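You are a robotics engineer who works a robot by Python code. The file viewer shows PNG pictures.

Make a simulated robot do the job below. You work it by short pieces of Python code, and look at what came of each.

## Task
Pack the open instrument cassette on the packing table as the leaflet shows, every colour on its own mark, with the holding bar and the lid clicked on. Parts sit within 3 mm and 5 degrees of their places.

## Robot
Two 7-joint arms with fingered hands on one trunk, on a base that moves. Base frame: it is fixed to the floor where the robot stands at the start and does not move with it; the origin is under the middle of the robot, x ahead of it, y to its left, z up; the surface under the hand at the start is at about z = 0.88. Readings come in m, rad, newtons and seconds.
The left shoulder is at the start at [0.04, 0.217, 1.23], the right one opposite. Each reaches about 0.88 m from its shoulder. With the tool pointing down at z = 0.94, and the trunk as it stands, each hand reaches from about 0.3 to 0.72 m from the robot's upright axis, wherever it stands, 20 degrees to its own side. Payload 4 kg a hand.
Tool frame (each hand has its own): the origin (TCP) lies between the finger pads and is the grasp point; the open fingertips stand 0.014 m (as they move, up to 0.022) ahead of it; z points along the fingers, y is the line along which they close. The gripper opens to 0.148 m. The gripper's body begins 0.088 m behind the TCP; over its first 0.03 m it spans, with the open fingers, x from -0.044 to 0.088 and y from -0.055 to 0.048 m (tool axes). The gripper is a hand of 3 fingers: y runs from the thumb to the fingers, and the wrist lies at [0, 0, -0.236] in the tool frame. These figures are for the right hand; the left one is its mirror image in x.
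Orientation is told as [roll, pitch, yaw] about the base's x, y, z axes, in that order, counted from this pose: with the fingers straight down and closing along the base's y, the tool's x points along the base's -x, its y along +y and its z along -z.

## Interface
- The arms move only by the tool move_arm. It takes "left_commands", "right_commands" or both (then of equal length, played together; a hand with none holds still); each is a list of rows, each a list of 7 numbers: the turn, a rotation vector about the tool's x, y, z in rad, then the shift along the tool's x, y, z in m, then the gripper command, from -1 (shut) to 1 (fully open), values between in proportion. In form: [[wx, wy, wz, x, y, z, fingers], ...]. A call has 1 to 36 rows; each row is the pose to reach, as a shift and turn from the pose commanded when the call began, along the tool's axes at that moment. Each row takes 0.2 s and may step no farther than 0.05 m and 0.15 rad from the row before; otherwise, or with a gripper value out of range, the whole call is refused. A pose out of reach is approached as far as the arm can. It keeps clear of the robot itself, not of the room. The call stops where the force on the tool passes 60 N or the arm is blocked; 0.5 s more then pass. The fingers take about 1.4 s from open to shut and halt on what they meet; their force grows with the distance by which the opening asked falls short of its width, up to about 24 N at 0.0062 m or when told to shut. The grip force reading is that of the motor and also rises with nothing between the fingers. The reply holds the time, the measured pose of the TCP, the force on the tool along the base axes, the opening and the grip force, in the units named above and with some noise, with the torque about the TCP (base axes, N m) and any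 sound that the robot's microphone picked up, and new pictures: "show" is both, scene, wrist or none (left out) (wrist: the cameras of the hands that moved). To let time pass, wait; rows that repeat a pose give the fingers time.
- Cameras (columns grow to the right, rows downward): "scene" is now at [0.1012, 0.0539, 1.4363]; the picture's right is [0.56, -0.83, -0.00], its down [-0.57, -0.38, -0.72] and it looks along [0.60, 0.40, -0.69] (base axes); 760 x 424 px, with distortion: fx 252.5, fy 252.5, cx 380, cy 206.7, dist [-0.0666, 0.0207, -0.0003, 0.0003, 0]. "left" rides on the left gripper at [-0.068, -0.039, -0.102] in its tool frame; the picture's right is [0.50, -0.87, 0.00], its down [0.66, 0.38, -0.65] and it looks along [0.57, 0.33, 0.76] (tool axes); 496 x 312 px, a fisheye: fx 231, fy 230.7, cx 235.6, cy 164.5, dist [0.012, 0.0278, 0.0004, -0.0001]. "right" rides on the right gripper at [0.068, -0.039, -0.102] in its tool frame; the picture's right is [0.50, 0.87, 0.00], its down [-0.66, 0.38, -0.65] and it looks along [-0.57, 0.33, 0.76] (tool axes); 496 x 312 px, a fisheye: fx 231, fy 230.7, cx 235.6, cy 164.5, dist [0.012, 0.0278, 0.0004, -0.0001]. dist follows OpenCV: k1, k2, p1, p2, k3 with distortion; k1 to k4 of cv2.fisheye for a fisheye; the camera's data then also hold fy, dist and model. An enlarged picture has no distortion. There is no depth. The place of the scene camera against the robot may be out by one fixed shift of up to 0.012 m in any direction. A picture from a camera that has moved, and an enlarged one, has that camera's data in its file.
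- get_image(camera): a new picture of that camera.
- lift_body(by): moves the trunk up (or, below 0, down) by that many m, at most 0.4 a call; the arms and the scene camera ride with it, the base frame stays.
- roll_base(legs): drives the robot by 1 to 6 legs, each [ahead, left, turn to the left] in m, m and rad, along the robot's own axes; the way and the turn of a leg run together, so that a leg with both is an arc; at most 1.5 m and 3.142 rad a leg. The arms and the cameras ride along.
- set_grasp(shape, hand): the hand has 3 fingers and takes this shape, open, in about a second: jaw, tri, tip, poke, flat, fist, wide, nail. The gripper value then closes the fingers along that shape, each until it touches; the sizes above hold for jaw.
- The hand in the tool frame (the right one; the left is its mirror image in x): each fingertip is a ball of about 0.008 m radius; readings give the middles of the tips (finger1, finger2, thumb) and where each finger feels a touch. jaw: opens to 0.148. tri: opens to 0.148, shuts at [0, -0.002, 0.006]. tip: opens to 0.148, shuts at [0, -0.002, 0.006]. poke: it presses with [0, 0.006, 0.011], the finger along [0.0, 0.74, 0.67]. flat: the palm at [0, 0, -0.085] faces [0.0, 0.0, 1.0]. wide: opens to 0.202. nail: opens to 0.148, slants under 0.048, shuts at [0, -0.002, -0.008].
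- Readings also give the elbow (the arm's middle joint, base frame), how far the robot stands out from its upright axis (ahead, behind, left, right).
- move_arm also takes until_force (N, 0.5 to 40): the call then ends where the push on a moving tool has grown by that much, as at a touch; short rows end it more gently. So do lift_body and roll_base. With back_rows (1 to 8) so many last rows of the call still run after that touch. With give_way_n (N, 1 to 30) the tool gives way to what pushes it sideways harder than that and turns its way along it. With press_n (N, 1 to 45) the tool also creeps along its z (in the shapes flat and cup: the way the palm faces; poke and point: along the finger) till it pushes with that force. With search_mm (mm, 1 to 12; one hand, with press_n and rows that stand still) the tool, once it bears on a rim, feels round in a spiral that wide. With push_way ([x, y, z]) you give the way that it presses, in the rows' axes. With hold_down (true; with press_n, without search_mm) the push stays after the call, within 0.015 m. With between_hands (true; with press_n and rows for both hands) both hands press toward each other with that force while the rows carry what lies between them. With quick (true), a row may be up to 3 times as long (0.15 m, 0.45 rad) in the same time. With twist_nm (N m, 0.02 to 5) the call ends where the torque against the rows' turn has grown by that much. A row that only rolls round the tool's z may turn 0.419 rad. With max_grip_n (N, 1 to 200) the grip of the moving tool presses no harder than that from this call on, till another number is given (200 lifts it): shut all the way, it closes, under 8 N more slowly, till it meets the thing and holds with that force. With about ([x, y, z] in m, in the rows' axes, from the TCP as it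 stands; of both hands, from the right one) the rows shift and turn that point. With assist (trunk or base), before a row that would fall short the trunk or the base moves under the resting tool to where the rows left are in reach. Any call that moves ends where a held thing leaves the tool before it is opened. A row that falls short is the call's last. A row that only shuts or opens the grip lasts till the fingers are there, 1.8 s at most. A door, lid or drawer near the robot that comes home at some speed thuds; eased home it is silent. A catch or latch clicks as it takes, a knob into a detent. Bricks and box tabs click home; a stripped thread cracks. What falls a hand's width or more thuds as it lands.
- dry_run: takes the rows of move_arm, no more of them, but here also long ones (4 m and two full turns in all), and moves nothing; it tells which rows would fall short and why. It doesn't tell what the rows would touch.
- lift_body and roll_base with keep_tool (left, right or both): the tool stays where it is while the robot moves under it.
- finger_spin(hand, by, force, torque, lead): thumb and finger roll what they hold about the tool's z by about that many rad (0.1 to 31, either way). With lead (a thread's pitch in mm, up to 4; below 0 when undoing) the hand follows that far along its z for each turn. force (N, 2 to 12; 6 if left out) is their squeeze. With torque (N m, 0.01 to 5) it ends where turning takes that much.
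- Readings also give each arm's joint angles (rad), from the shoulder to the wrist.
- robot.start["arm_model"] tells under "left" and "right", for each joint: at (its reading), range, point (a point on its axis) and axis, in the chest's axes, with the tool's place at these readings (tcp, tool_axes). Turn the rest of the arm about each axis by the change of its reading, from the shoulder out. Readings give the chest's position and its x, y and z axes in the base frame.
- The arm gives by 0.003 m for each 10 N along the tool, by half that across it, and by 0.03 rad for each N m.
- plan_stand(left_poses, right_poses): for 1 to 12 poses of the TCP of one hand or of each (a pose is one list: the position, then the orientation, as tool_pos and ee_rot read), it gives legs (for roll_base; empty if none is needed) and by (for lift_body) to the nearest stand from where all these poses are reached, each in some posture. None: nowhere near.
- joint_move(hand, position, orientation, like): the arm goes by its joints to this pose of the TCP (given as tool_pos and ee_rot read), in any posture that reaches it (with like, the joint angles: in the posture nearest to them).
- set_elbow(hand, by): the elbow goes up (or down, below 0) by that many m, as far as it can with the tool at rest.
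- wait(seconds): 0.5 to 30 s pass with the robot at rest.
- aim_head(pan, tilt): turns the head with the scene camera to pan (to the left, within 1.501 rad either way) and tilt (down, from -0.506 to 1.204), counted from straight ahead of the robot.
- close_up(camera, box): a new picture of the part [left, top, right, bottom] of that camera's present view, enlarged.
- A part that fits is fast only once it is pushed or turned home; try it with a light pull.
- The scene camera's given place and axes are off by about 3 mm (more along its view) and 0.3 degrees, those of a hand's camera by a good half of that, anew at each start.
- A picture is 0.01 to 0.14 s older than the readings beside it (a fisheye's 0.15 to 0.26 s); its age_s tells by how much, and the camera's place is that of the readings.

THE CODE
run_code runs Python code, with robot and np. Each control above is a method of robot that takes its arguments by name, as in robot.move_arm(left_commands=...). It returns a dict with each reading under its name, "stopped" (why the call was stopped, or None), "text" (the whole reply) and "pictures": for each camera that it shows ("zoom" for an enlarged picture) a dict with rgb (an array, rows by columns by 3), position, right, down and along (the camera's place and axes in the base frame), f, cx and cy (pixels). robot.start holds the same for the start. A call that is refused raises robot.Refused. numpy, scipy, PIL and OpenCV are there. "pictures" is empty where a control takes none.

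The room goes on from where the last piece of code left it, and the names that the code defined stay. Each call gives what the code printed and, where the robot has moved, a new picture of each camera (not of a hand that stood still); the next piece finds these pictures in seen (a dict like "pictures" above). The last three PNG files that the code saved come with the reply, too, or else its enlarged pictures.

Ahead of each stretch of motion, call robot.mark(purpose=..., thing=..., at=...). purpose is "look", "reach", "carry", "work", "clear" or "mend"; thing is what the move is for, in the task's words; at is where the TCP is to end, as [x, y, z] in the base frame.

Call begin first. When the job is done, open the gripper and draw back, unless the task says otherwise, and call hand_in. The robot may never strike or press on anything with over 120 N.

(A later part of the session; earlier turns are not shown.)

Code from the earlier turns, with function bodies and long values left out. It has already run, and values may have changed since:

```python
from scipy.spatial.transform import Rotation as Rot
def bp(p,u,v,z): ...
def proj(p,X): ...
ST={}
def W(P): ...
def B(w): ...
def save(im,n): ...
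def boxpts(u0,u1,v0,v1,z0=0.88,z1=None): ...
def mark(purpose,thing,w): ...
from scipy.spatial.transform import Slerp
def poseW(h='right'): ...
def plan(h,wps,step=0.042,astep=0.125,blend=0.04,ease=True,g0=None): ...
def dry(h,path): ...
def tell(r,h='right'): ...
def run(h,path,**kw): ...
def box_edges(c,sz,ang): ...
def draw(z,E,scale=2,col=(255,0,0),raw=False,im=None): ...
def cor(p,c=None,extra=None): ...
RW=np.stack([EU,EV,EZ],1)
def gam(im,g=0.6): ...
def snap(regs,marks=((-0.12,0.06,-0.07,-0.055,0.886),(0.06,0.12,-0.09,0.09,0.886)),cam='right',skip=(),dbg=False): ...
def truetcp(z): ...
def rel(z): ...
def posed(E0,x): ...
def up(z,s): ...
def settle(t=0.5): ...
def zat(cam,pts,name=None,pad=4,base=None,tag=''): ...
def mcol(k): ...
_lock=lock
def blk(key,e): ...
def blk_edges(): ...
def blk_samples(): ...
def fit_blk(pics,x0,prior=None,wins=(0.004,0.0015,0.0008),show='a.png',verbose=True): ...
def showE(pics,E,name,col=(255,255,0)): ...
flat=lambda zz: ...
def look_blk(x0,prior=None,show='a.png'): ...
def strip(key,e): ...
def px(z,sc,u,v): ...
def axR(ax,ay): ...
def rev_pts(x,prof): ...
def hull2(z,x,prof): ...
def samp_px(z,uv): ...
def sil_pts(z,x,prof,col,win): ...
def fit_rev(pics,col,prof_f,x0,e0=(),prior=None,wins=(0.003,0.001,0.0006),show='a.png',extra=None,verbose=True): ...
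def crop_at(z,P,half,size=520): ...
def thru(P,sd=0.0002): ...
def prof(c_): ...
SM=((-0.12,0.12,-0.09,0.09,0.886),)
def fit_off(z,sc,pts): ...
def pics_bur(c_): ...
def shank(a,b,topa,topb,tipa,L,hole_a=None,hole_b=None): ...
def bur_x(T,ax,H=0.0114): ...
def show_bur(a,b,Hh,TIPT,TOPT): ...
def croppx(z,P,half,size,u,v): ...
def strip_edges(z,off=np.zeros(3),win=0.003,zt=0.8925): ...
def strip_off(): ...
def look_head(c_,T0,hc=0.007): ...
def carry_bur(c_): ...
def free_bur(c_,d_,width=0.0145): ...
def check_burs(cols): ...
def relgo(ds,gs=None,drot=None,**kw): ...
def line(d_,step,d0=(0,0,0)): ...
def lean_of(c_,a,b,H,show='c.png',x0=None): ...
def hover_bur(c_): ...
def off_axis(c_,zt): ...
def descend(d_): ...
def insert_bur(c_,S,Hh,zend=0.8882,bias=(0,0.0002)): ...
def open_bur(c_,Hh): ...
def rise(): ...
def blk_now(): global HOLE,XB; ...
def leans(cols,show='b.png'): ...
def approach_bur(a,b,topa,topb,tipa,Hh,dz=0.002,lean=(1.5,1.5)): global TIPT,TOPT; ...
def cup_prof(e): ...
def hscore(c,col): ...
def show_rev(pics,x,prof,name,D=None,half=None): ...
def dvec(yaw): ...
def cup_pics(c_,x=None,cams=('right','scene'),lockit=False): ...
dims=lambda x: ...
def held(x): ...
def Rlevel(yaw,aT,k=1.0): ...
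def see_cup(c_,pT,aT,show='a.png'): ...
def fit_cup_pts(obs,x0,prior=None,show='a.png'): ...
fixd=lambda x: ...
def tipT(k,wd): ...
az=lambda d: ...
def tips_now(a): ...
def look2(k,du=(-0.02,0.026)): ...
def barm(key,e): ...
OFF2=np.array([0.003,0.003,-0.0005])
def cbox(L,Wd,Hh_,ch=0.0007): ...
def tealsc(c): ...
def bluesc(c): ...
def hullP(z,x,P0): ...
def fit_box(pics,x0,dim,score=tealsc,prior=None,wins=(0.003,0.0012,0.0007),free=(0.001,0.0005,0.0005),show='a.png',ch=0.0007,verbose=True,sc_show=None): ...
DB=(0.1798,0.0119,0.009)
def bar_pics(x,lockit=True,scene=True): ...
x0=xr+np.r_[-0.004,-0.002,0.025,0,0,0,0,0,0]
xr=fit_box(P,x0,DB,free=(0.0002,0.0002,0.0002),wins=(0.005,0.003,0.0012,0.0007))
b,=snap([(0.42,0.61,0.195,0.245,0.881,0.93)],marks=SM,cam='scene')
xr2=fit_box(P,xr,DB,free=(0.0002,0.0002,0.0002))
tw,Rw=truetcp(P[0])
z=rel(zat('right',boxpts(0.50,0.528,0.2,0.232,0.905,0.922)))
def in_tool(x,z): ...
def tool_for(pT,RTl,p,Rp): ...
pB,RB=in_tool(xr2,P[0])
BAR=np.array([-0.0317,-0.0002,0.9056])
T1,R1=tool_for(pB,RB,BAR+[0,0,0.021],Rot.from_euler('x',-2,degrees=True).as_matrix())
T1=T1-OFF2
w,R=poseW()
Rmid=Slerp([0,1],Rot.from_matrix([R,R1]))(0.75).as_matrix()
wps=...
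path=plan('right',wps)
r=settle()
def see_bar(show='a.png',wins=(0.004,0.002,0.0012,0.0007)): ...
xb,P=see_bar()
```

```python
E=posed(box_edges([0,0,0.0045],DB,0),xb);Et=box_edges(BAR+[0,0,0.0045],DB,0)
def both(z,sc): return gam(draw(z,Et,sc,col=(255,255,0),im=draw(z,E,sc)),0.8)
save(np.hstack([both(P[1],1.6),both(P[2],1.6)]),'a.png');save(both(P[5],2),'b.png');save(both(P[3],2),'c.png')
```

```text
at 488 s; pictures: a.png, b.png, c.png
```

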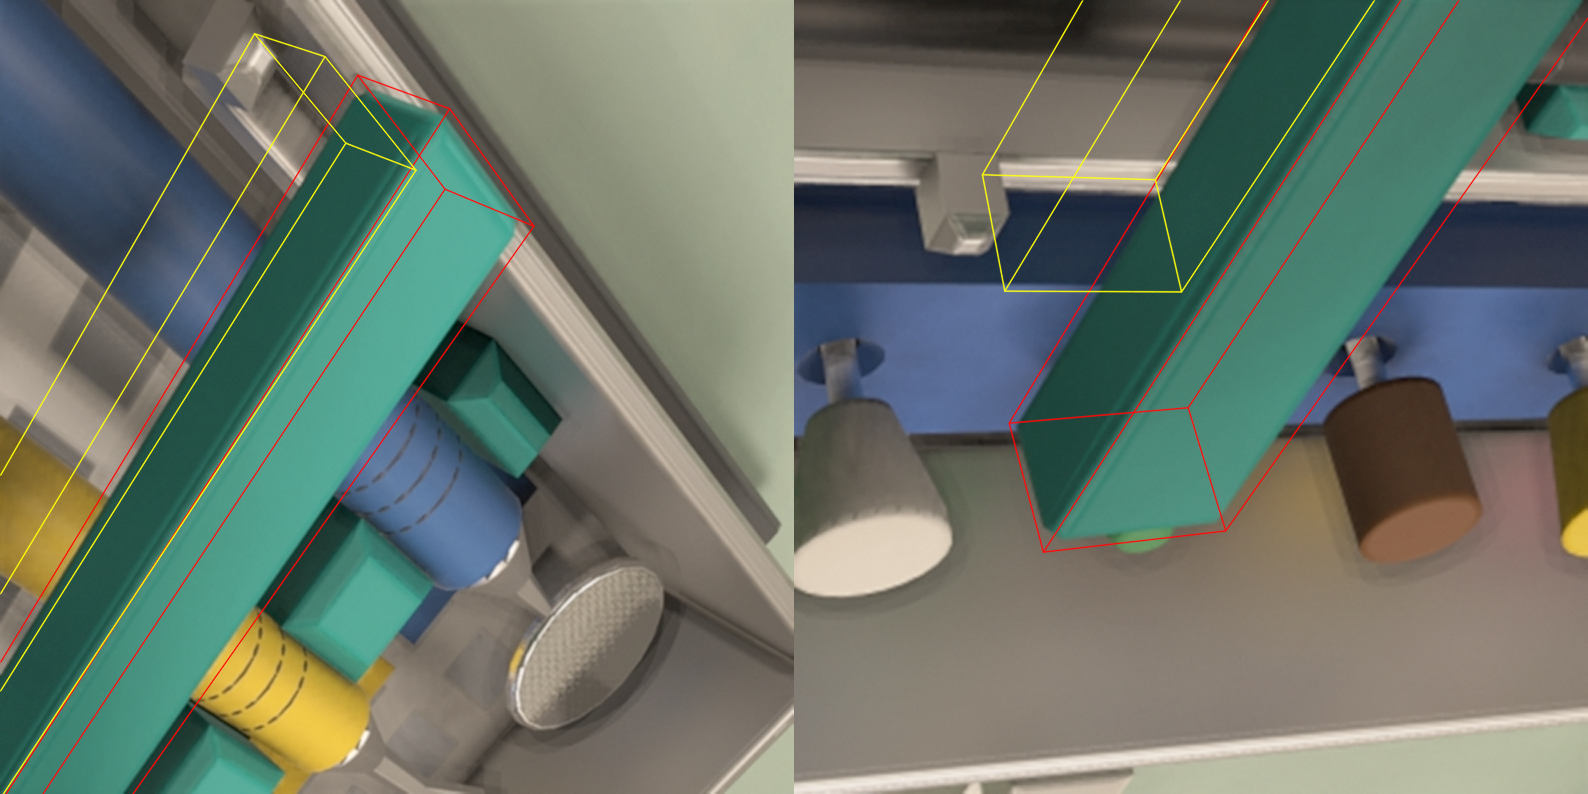

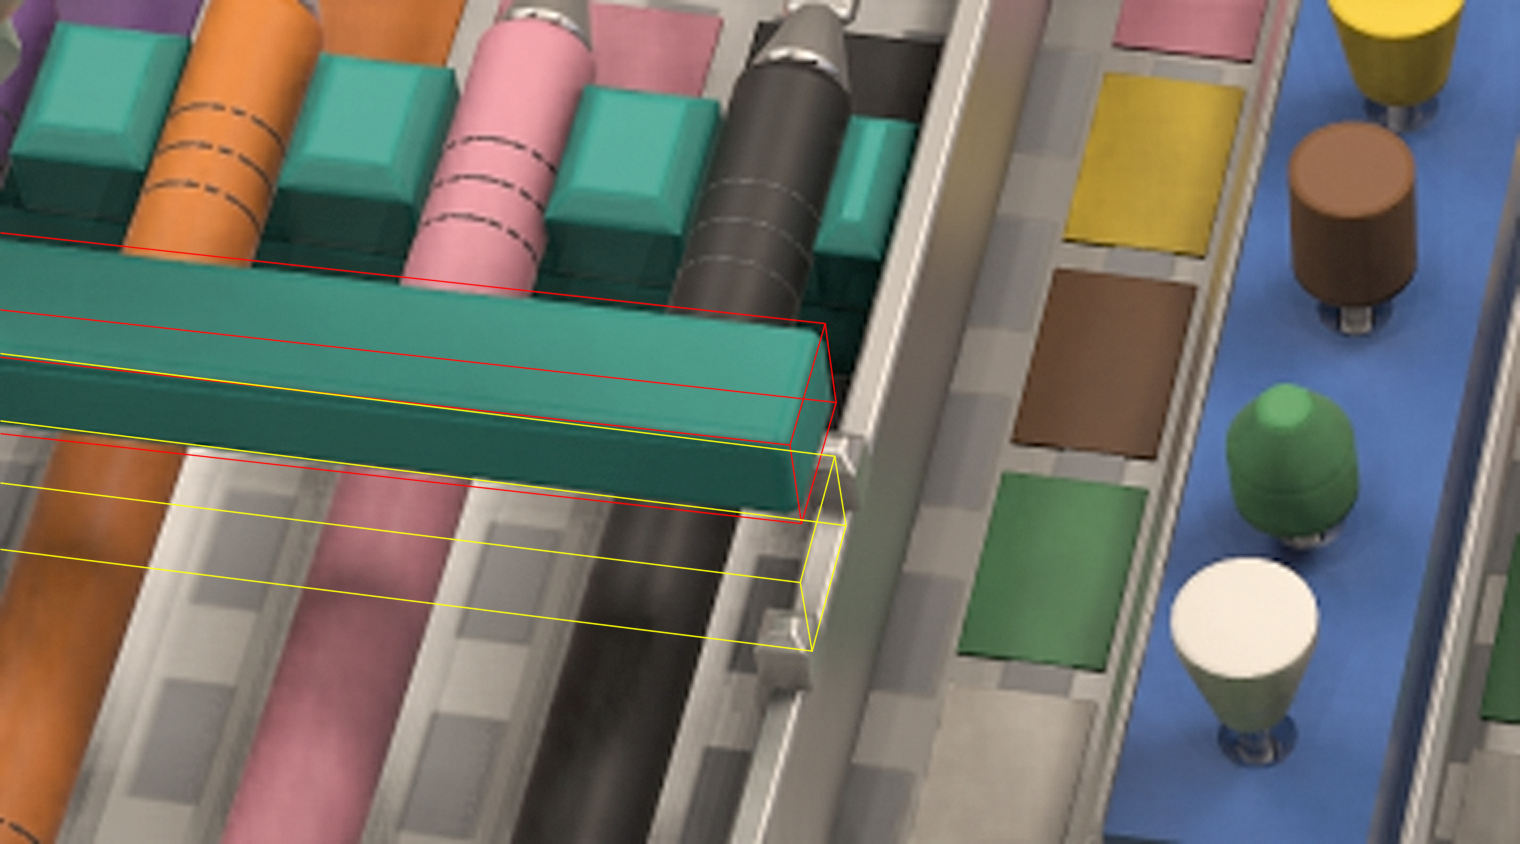

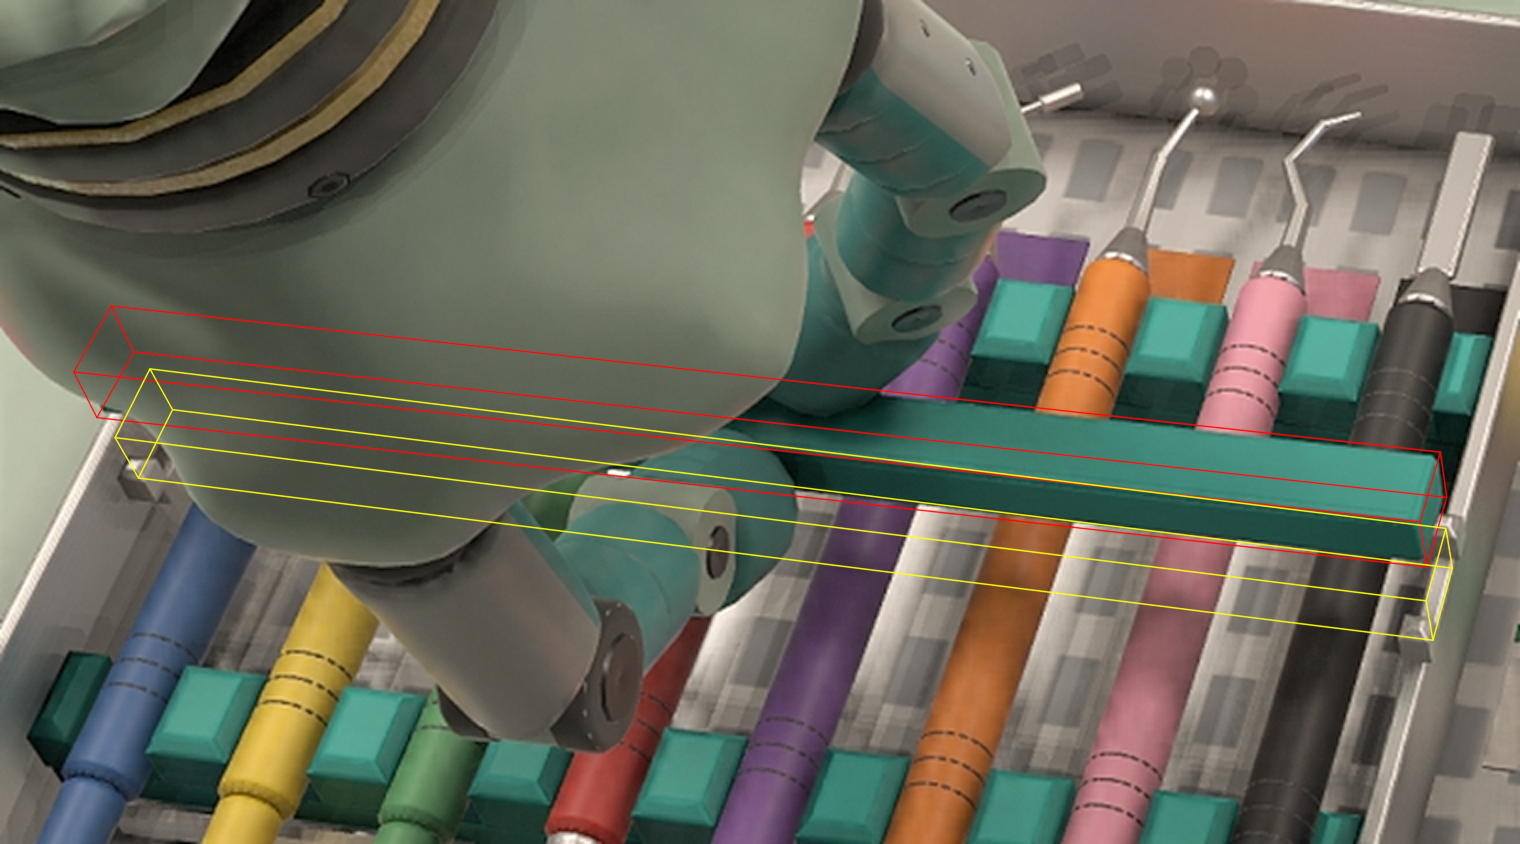

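```python
PEGS={'Lf':(-0.11895,0.00819,0.9122),'Ln':(-0.119,-0.00864,0.9122),'Rf':(0.05696,0.00824,0.9117),'Rn':(0.0568,-0.00865,0.9117)}
for z,sc,k in [(P[1],1.6,'Ln'),(P[2],1.6,'Rn'),(P[5],2,'Rn'),(P[5],2,'Rf'),(P[3],2,'Ln')]:
    print(k,z['cam'],np.round((proj(cor(z),B(np.array(PEGS[k])))[0]+.5)*sc-.5))
for p in [(500,260),(700,545),(525,240),(740,535)]: print(np.round(W(bp(*px(P[1],1.6,*p),0.916))*1000,2))
save(np.hstack([gam(up(P[1],1.6),0.7),gam(up(P[2],1.6),0.7)]),'a.png')
```

```text
Ln right [257.  70.]
Rn right [172. 239.]
Rn scene [778. 629.]
Rf scene [829. 450.]
Ln scene [132. 465.]
[-121.82   16.45  916.  ]
[-120.33   59.88  916.  ]
[-123.7    17.35  916.  ]
[-123.15   63.7   916.  ]
at 488 s; pictures: a.png
```

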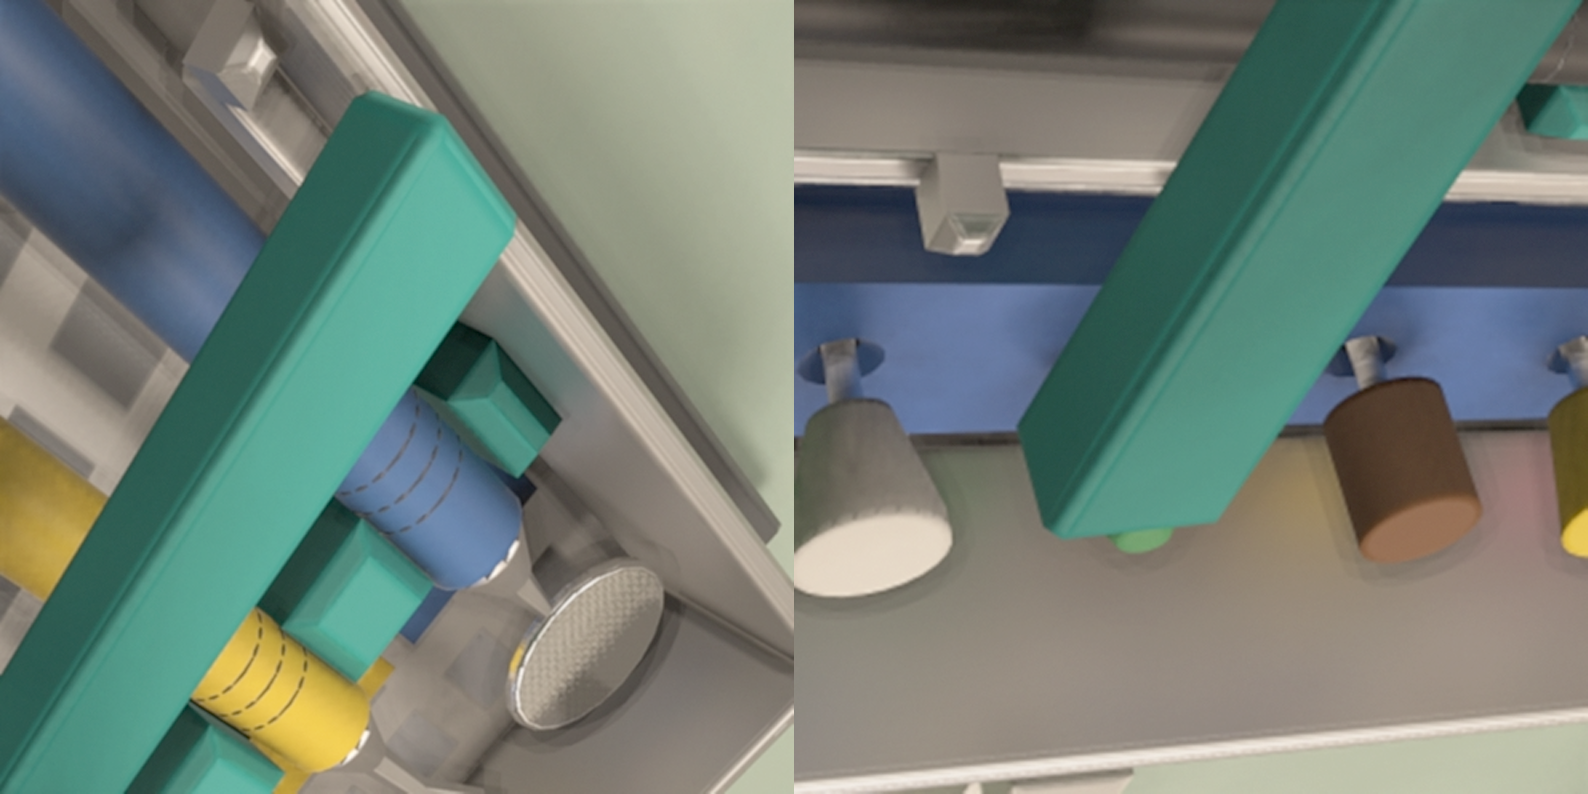

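```python
def lock(zs_,skip=(),dbg=False,sig=(0.002,0.002),x0=None): return _lock(zs_,skip,dbg,(sig[0]/3,sig[1]/3.5),np.full(6,2e-4) if x0 is None else x0)
dr=np.array([0,0.4,-0.47]);dxy=np.array([-0.0002,0.0014,0])
r=relgo([dxy*0.6+[0,0,-0.0015],dxy+[0,0,-0.004],dxy+[0,0,-0.0062],dxy+[0,0,-0.008]],drot=[dr*0.6,dr,dr,dr],until_force=2.5);r=settle();tell(r)
xb,P=see_bar(show=None,wins=(0.002,0.0012,0.0007))
def show_bar(x,P):
    E=posed(box_edges([0,0,0.0045],DB,0),x)
    bb=lambda z,sc:gam(draw(z,E,sc),0.75)
    save(np.hstack([bb(P[1],1.6),bb(P[2],1.6)]),'a.png');save(bb(P[5],2),'b.png');save(bb(P[3],2),'c.png')
show_bar(xb,P)
```

```text
t=489.4 stop=None W=[-35.   -2.4 930.8] rpy=[ 22.57   1.09 -89.45] F=[ 0.2 -0.5  0.1] T=[ 0.02 -0.01  0.  ] w=0.0106 gf=5.3
   | right_touch: [[0.0035, 0.0038, 0.0102], [-0.0038, 0.0044, 0.0101], [0.0005, -0.0085, 0.0085]]
   | right joints allow a turn about the tool's z of: [0.175, -6.283]
t=489.9 stop=None W=[-34.8  -2.4 930.7] rpy=[ 22.57   1.09 -89.45] F=[-0.3 -0.5 -0.3] T=[-0.    0.02 -0.03] w=0.0106 gf=5.0
   | right_mean force: [0.13, 0.1, -0.1]
   | right_touch: [[0.0044, 0.0051, 0.0102], [-0.0051, 0.0032, 0.0101], [0.0003, -0.0083, 0.0072]]
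right edges 164 / 186 (u:65) marks 9 ex [ 1.07  2.52  3.82 -0.02 -1.84  1.31] rms 0.16
tcp by marks [-31.15   0.05 930.11] reading [-34.78  -2.37 930.7 ]
scene edges 391 / 433 (u:222) marks 20 ex [-0.24 -2.95 -0.52 -5.07  0.25 -1.14] rms 0.17
pred [-30.93   0.03 914.62] [-2.23  0.03 -0.2 ]
box [-31.22   0.21 914.67] [-3.97 -0.08 -0.3 ] dim [179.72  11.77   8.93] sd [0.1  0.28 0.34] [1.49 0.21 0.17] [119, 52, 29, 78, 0, 62] med 0.19
to go [-0.48 -0.41 -9.07]
at 490 s; pictures: scene, right, a.png, b.png, c.png
```

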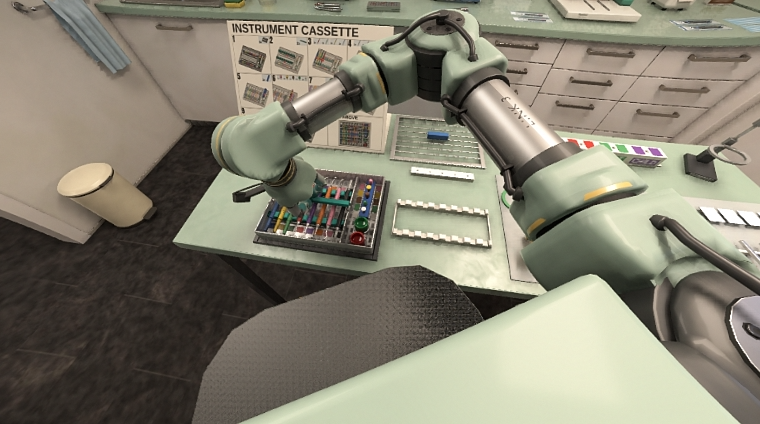

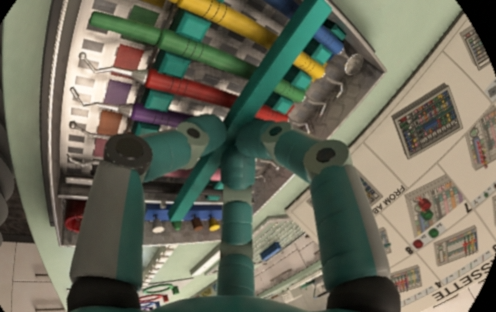

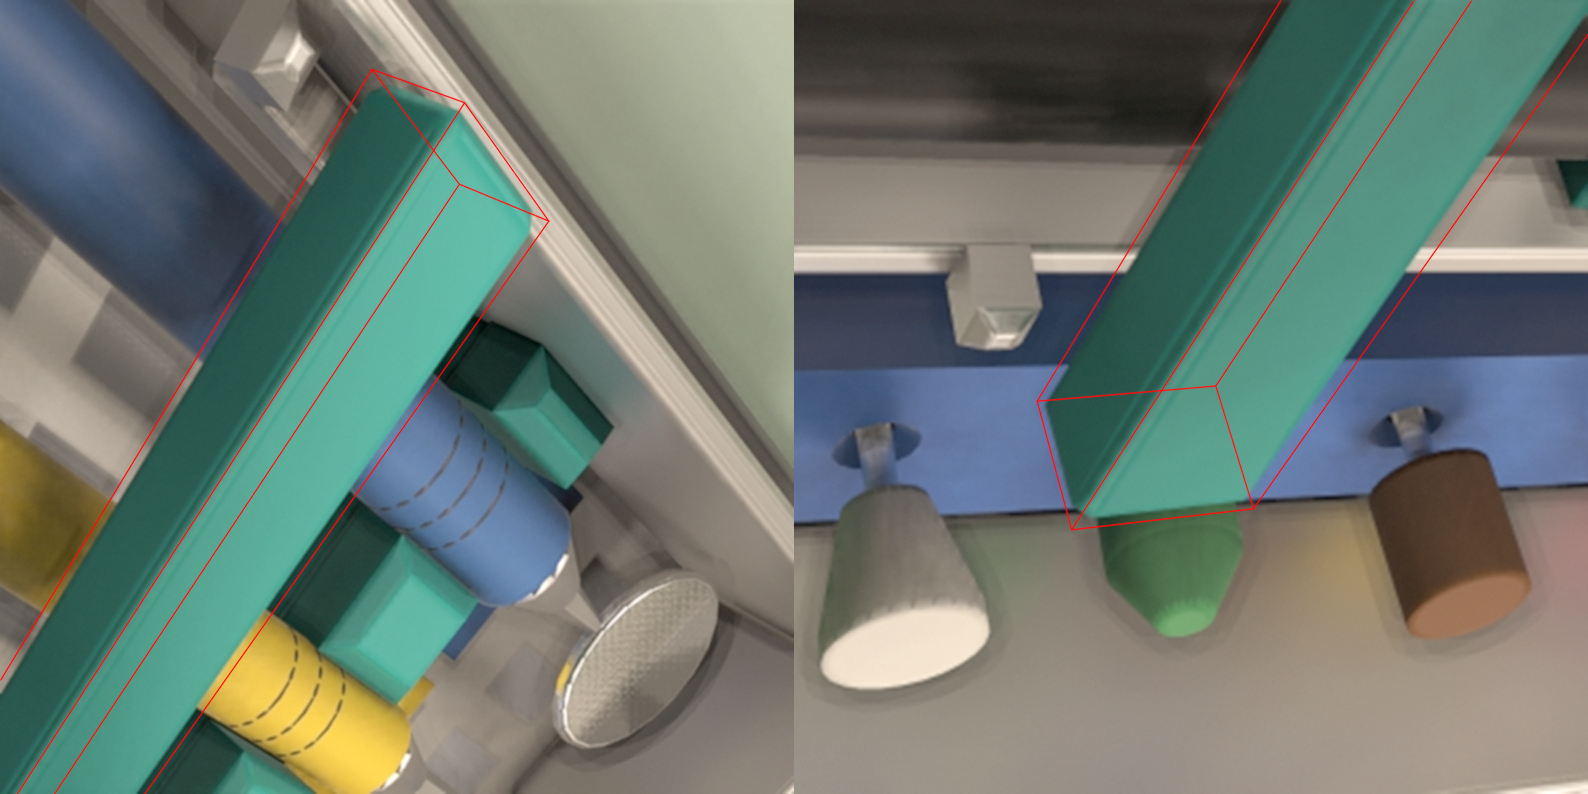

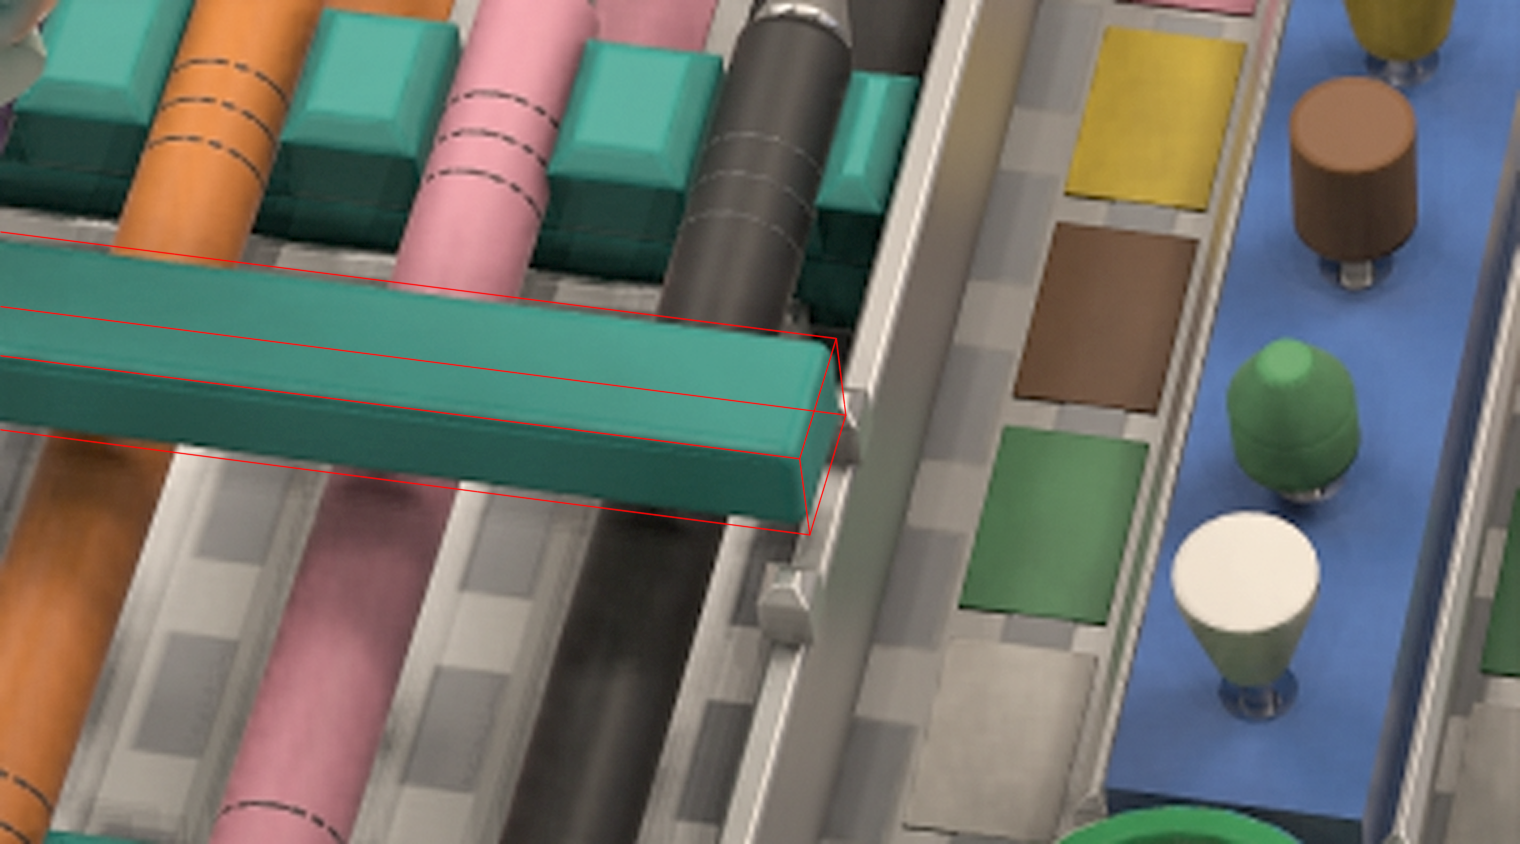

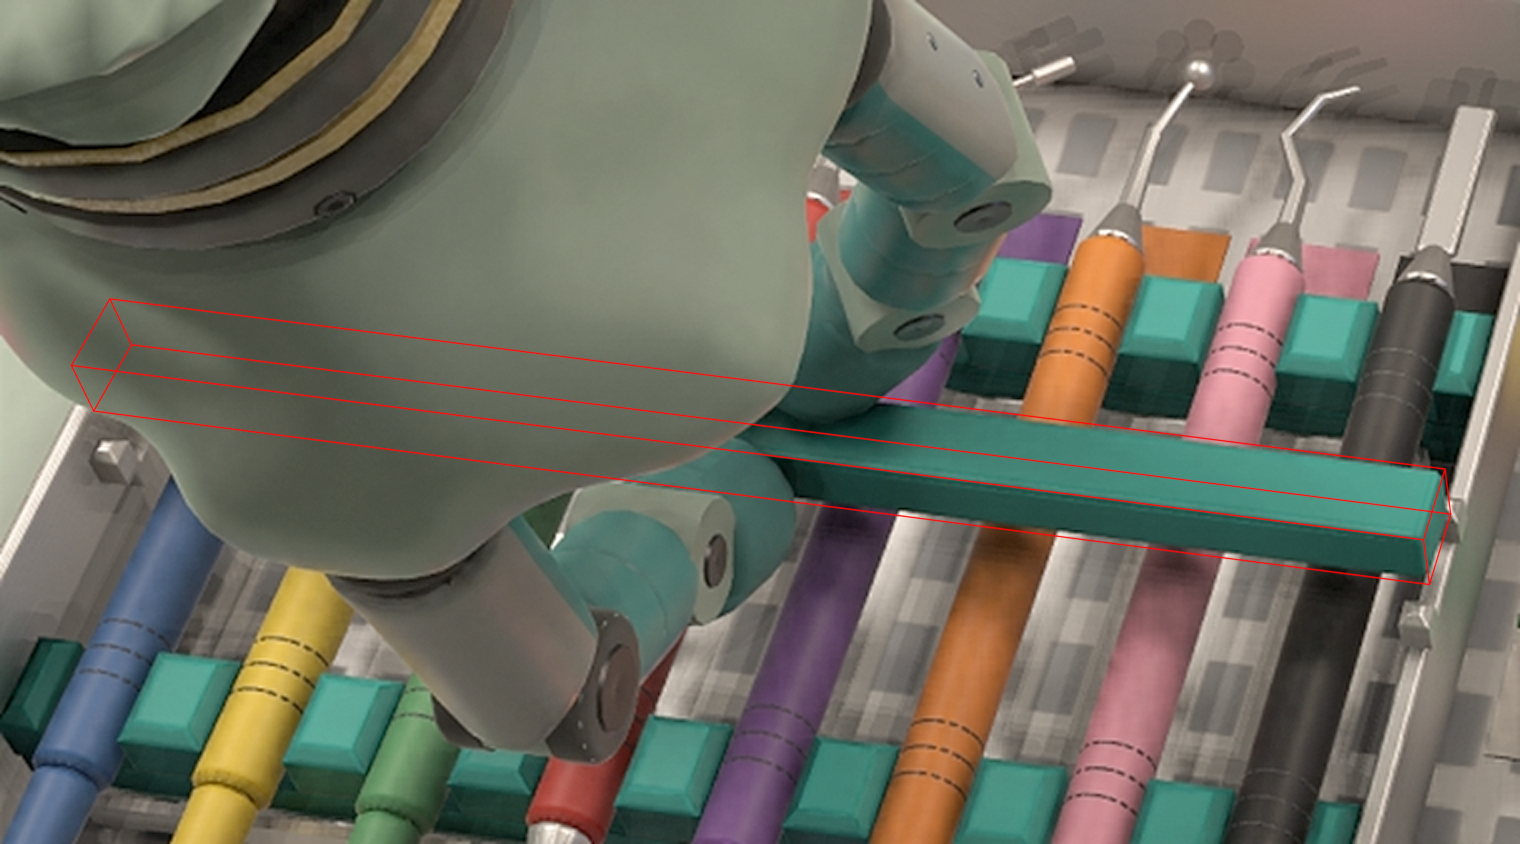

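```python
dxy=np.array([0.0,-0.0003,0])
r=relgo(line(dxy+[0,0,-0.0102],0.0015,dxy),drot=[np.array([0,0,0.2])]*7,until_force=3);r=settle();tell(r)
xb,P=see_bar(show=None,wins=(0.002,0.0012,0.0007));show_bar(xb,P)
```

```text
t=492.1 stop=stopped in row 7 (right hand): the force on the tool changed by as much as was asked; the commanded pose now lies on the row's line, as far along as the tool got W=[-36.   -3.  920.7] rpy=[ 22.63   1.03 -89.62] F=[ 1.3  1.2 -0.6] T=[ 0.01 -0.03  0.  ] w=0.0106 gf=5.4
   | right_touch: [[0.0044, 0.0041, 0.0105], [-0.0053, 0.0041, 0.0102], [0.0001, -0.0087, 0.008]]
   | right joints allow a turn about the tool's z of: [0.175, -6.283]
   | heard: snap
   | stopped in row 7 (right hand): the force on the tool changed by as much as was asked; the commanded pose now lies on the row's line, as far along as the tool got
t=492.6 stop=None W=[-35.8  -3.  920.8] rpy=[ 22.63   1.09 -89.51] F=[-0.6  0.8 -0.6] T=[0.03 0.01 0.  ] w=0.0107 gf=4.9
   | right_mean force: [-0.67, 1.23, -0.91]
   | right_touch: [[0.0047, 0.0044, 0.0113], [-0.0049, 0.0038, 0.0104], [0.0004, -0.0091, 0.008]]
right edges 126 / 143 (u:45) marks 9 ex [ 2.68  2.6   4.06  0.1  -2.33 -0.08] rms 0.14
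tcp by marks [-31.48  -0.17 921.71] reading [-35.79  -3.03 920.8 ]
scene edges 377 / 419 (u:220) marks 18 ex [-0.29 -3.38 -0.56 -5.87  0.52 -1.32] rms 0.17
pred [-31.22  -0.17 906.22] [-2.18 -0.09 -0.25]
box [-31.32   0.61 905.66] [-0.18 -0.36 -0.37] dim [179.64  11.74   9.06] sd [0.09 0.31 0.37] [1.68 0.21 0.18] [135, 59, 30, 73, 0, 61] med 0.18
to go [-0.38 -0.81 -0.06]
at 493 s; pictures: scene, right, a.png, b.png, c.png
```

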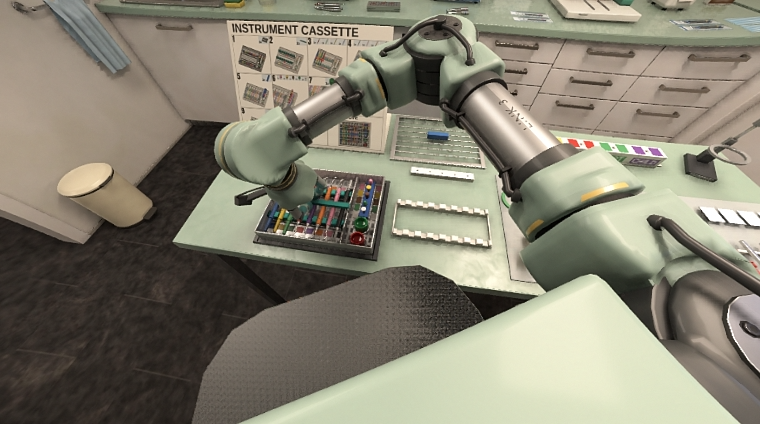

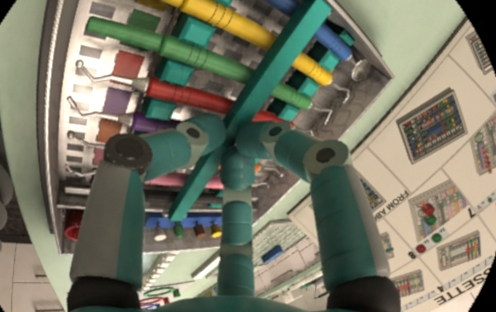

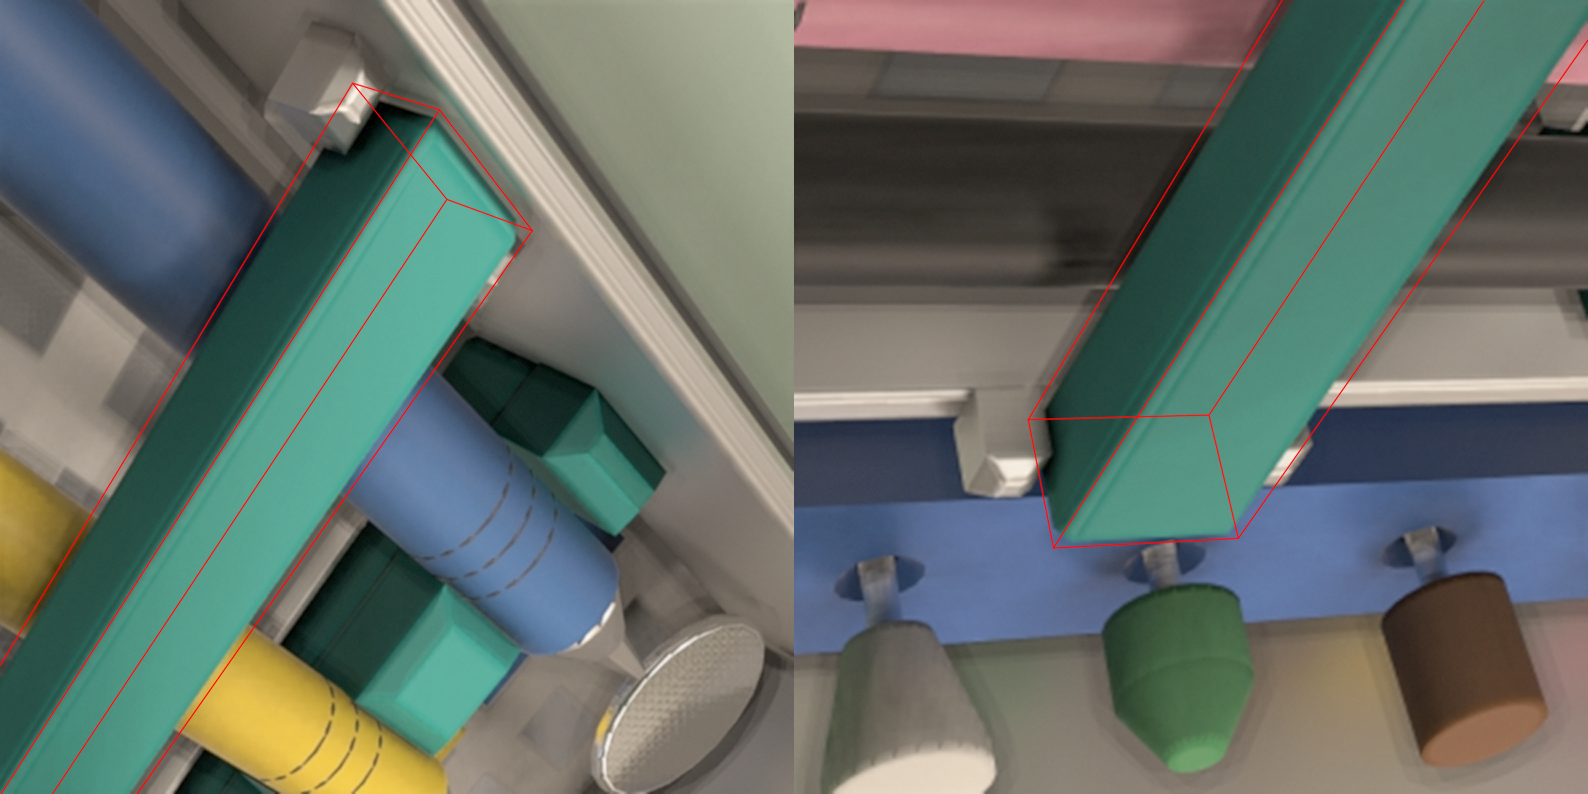

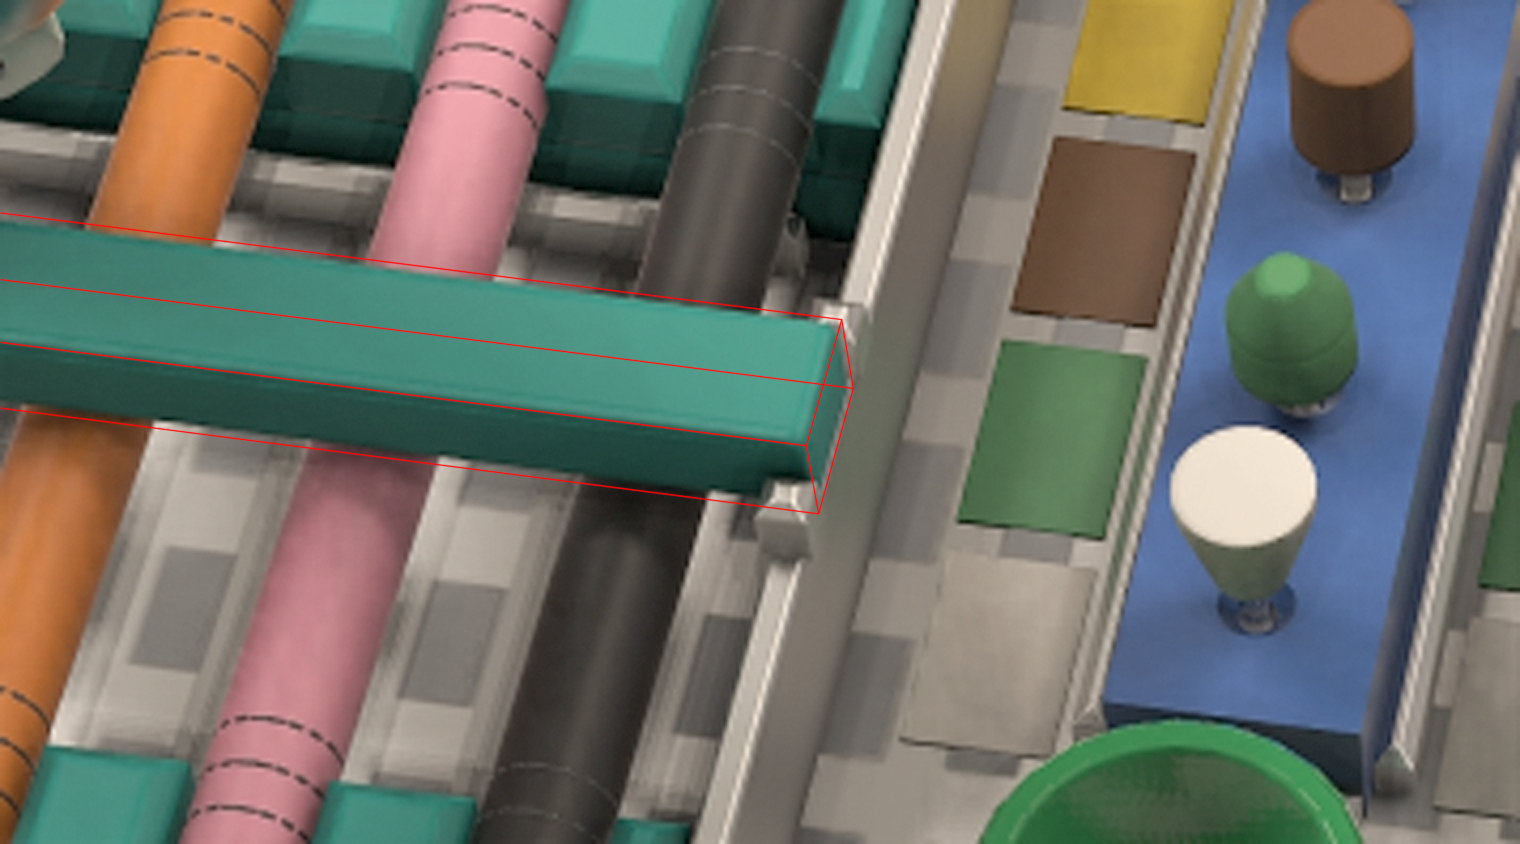

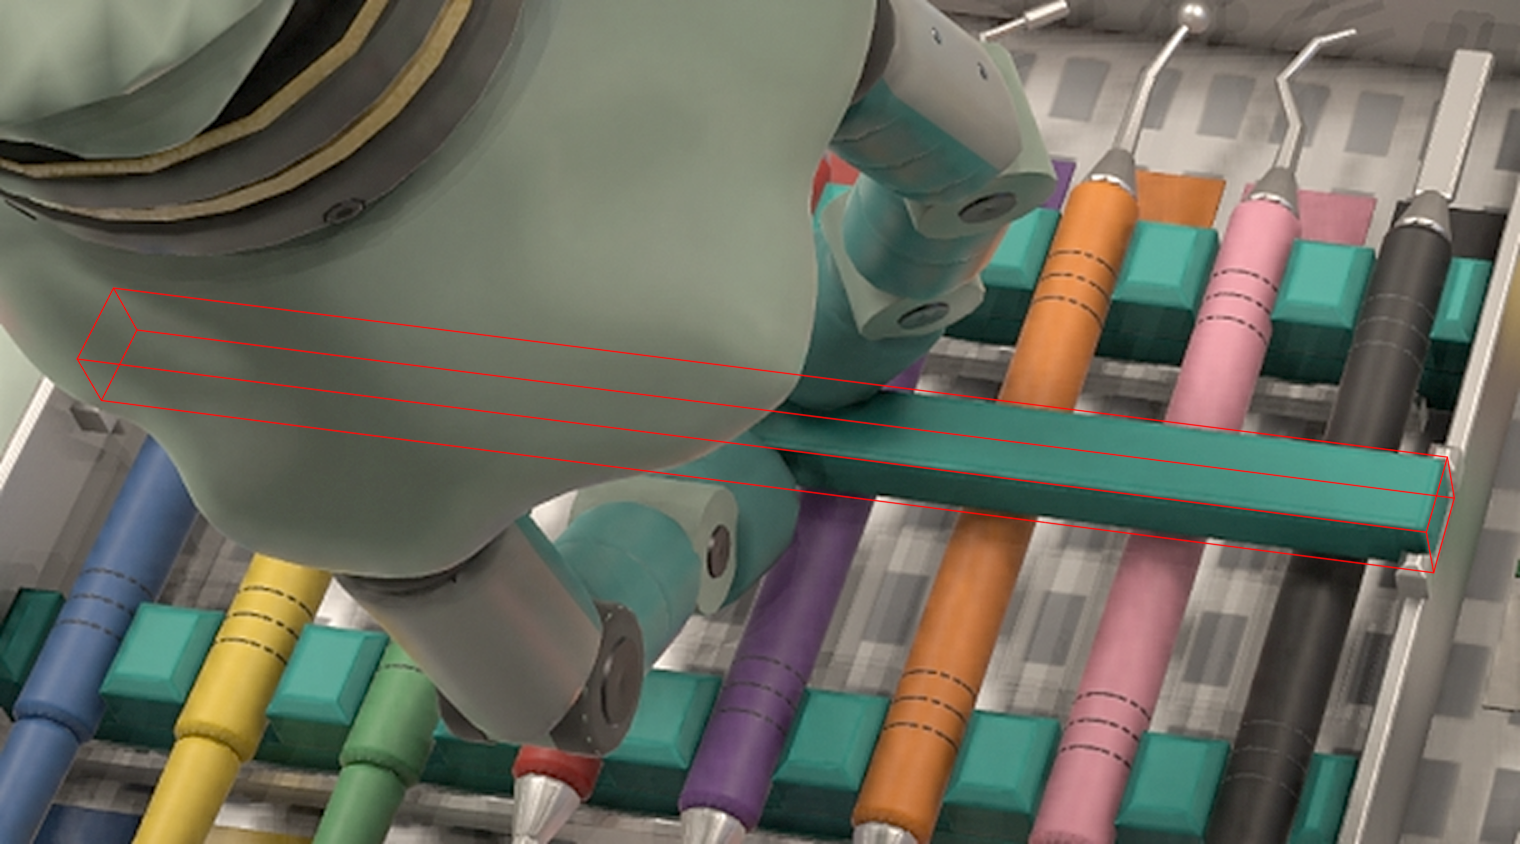

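```python
mark('work','holding bar',poseW()[0]+[0,0,0.001])
r=relgo([[0,0,0.0006],[0,0,0.0012],[0,0,0.0012],[0,0,0.0012]],until_force=2.0);r=settle();tell(r)
xb2,P=see_bar(show=None,wins=(0.002,0.0012,0.0007));show_bar(xb2,P)
```

```text
t=493.8 stop=stopped in row 4 (right hand): the force on the tool changed by as much as was asked; the commanded pose now lies on the row's line, as far along as the tool got W=[-35.9  -2.7 921. ] rpy=[ 22.69   1.2  -89.51] F=[0.8 0.3 0.9] T=[ 0.04 -0.04 -0.01] w=0.0107 gf=4.7
   | right_mean force: [0.67, -0.12, -3.35]
   | right_touch: [[0.0045, 0.0028, 0.0111], [-0.0057, 0.0023, 0.0093], [-0.0001, -0.0092, 0.008]]
   | right joints allow a turn about the tool's z of: [0.175, -6.283]
   | stopped in row 4 (right hand): the force on the tool changed by as much as was asked; the commanded pose now lies on the row's line, as far along as the tool got
t=494.4 stop=None W=[-35.9  -2.8 921. ] rpy=[ 22.69   1.09 -89.51] F=[0.4 1.1 1.1] T=[ 0.03 -0.03 -0.02] w=0.0107 gf=5.1
   | right_mean force: [-0.74, 0.34, 0.3]
   | right_touch: [[0.0051, 0.0037, 0.0107], [-0.0059, 0.0029, 0.0102], [0.0, -0.0085, 0.0079]]
right edges 131 / 145 (u:50) marks 8 ex [ 2.4   2.73  4.15  0.13 -0.65 -0.26] rms 0.16
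tcp by marks [-31.42  -0.02 921.97] reading [-35.93  -2.79 921.  ]
scene edges 381 / 424 (u:224) marks 19 ex [-0.29 -3.42 -0.57 -5.94  0.31 -1.35] rms 0.17
pred [-31.17   0.01 906.48] [-2.08 -0.08 -0.21]
box [-31.33   0.55 905.72] [-0.11 -0.37 -0.33] dim [179.68  11.73   9.04] sd [0.09 0.3  0.36] [1.62 0.21 0.17] [136, 58, 30, 74, 0, 61] med 0.18
to go [-0.37 -0.75 -0.12]
at 494 s; pictures: scene, a.png, b.png, c.png
```

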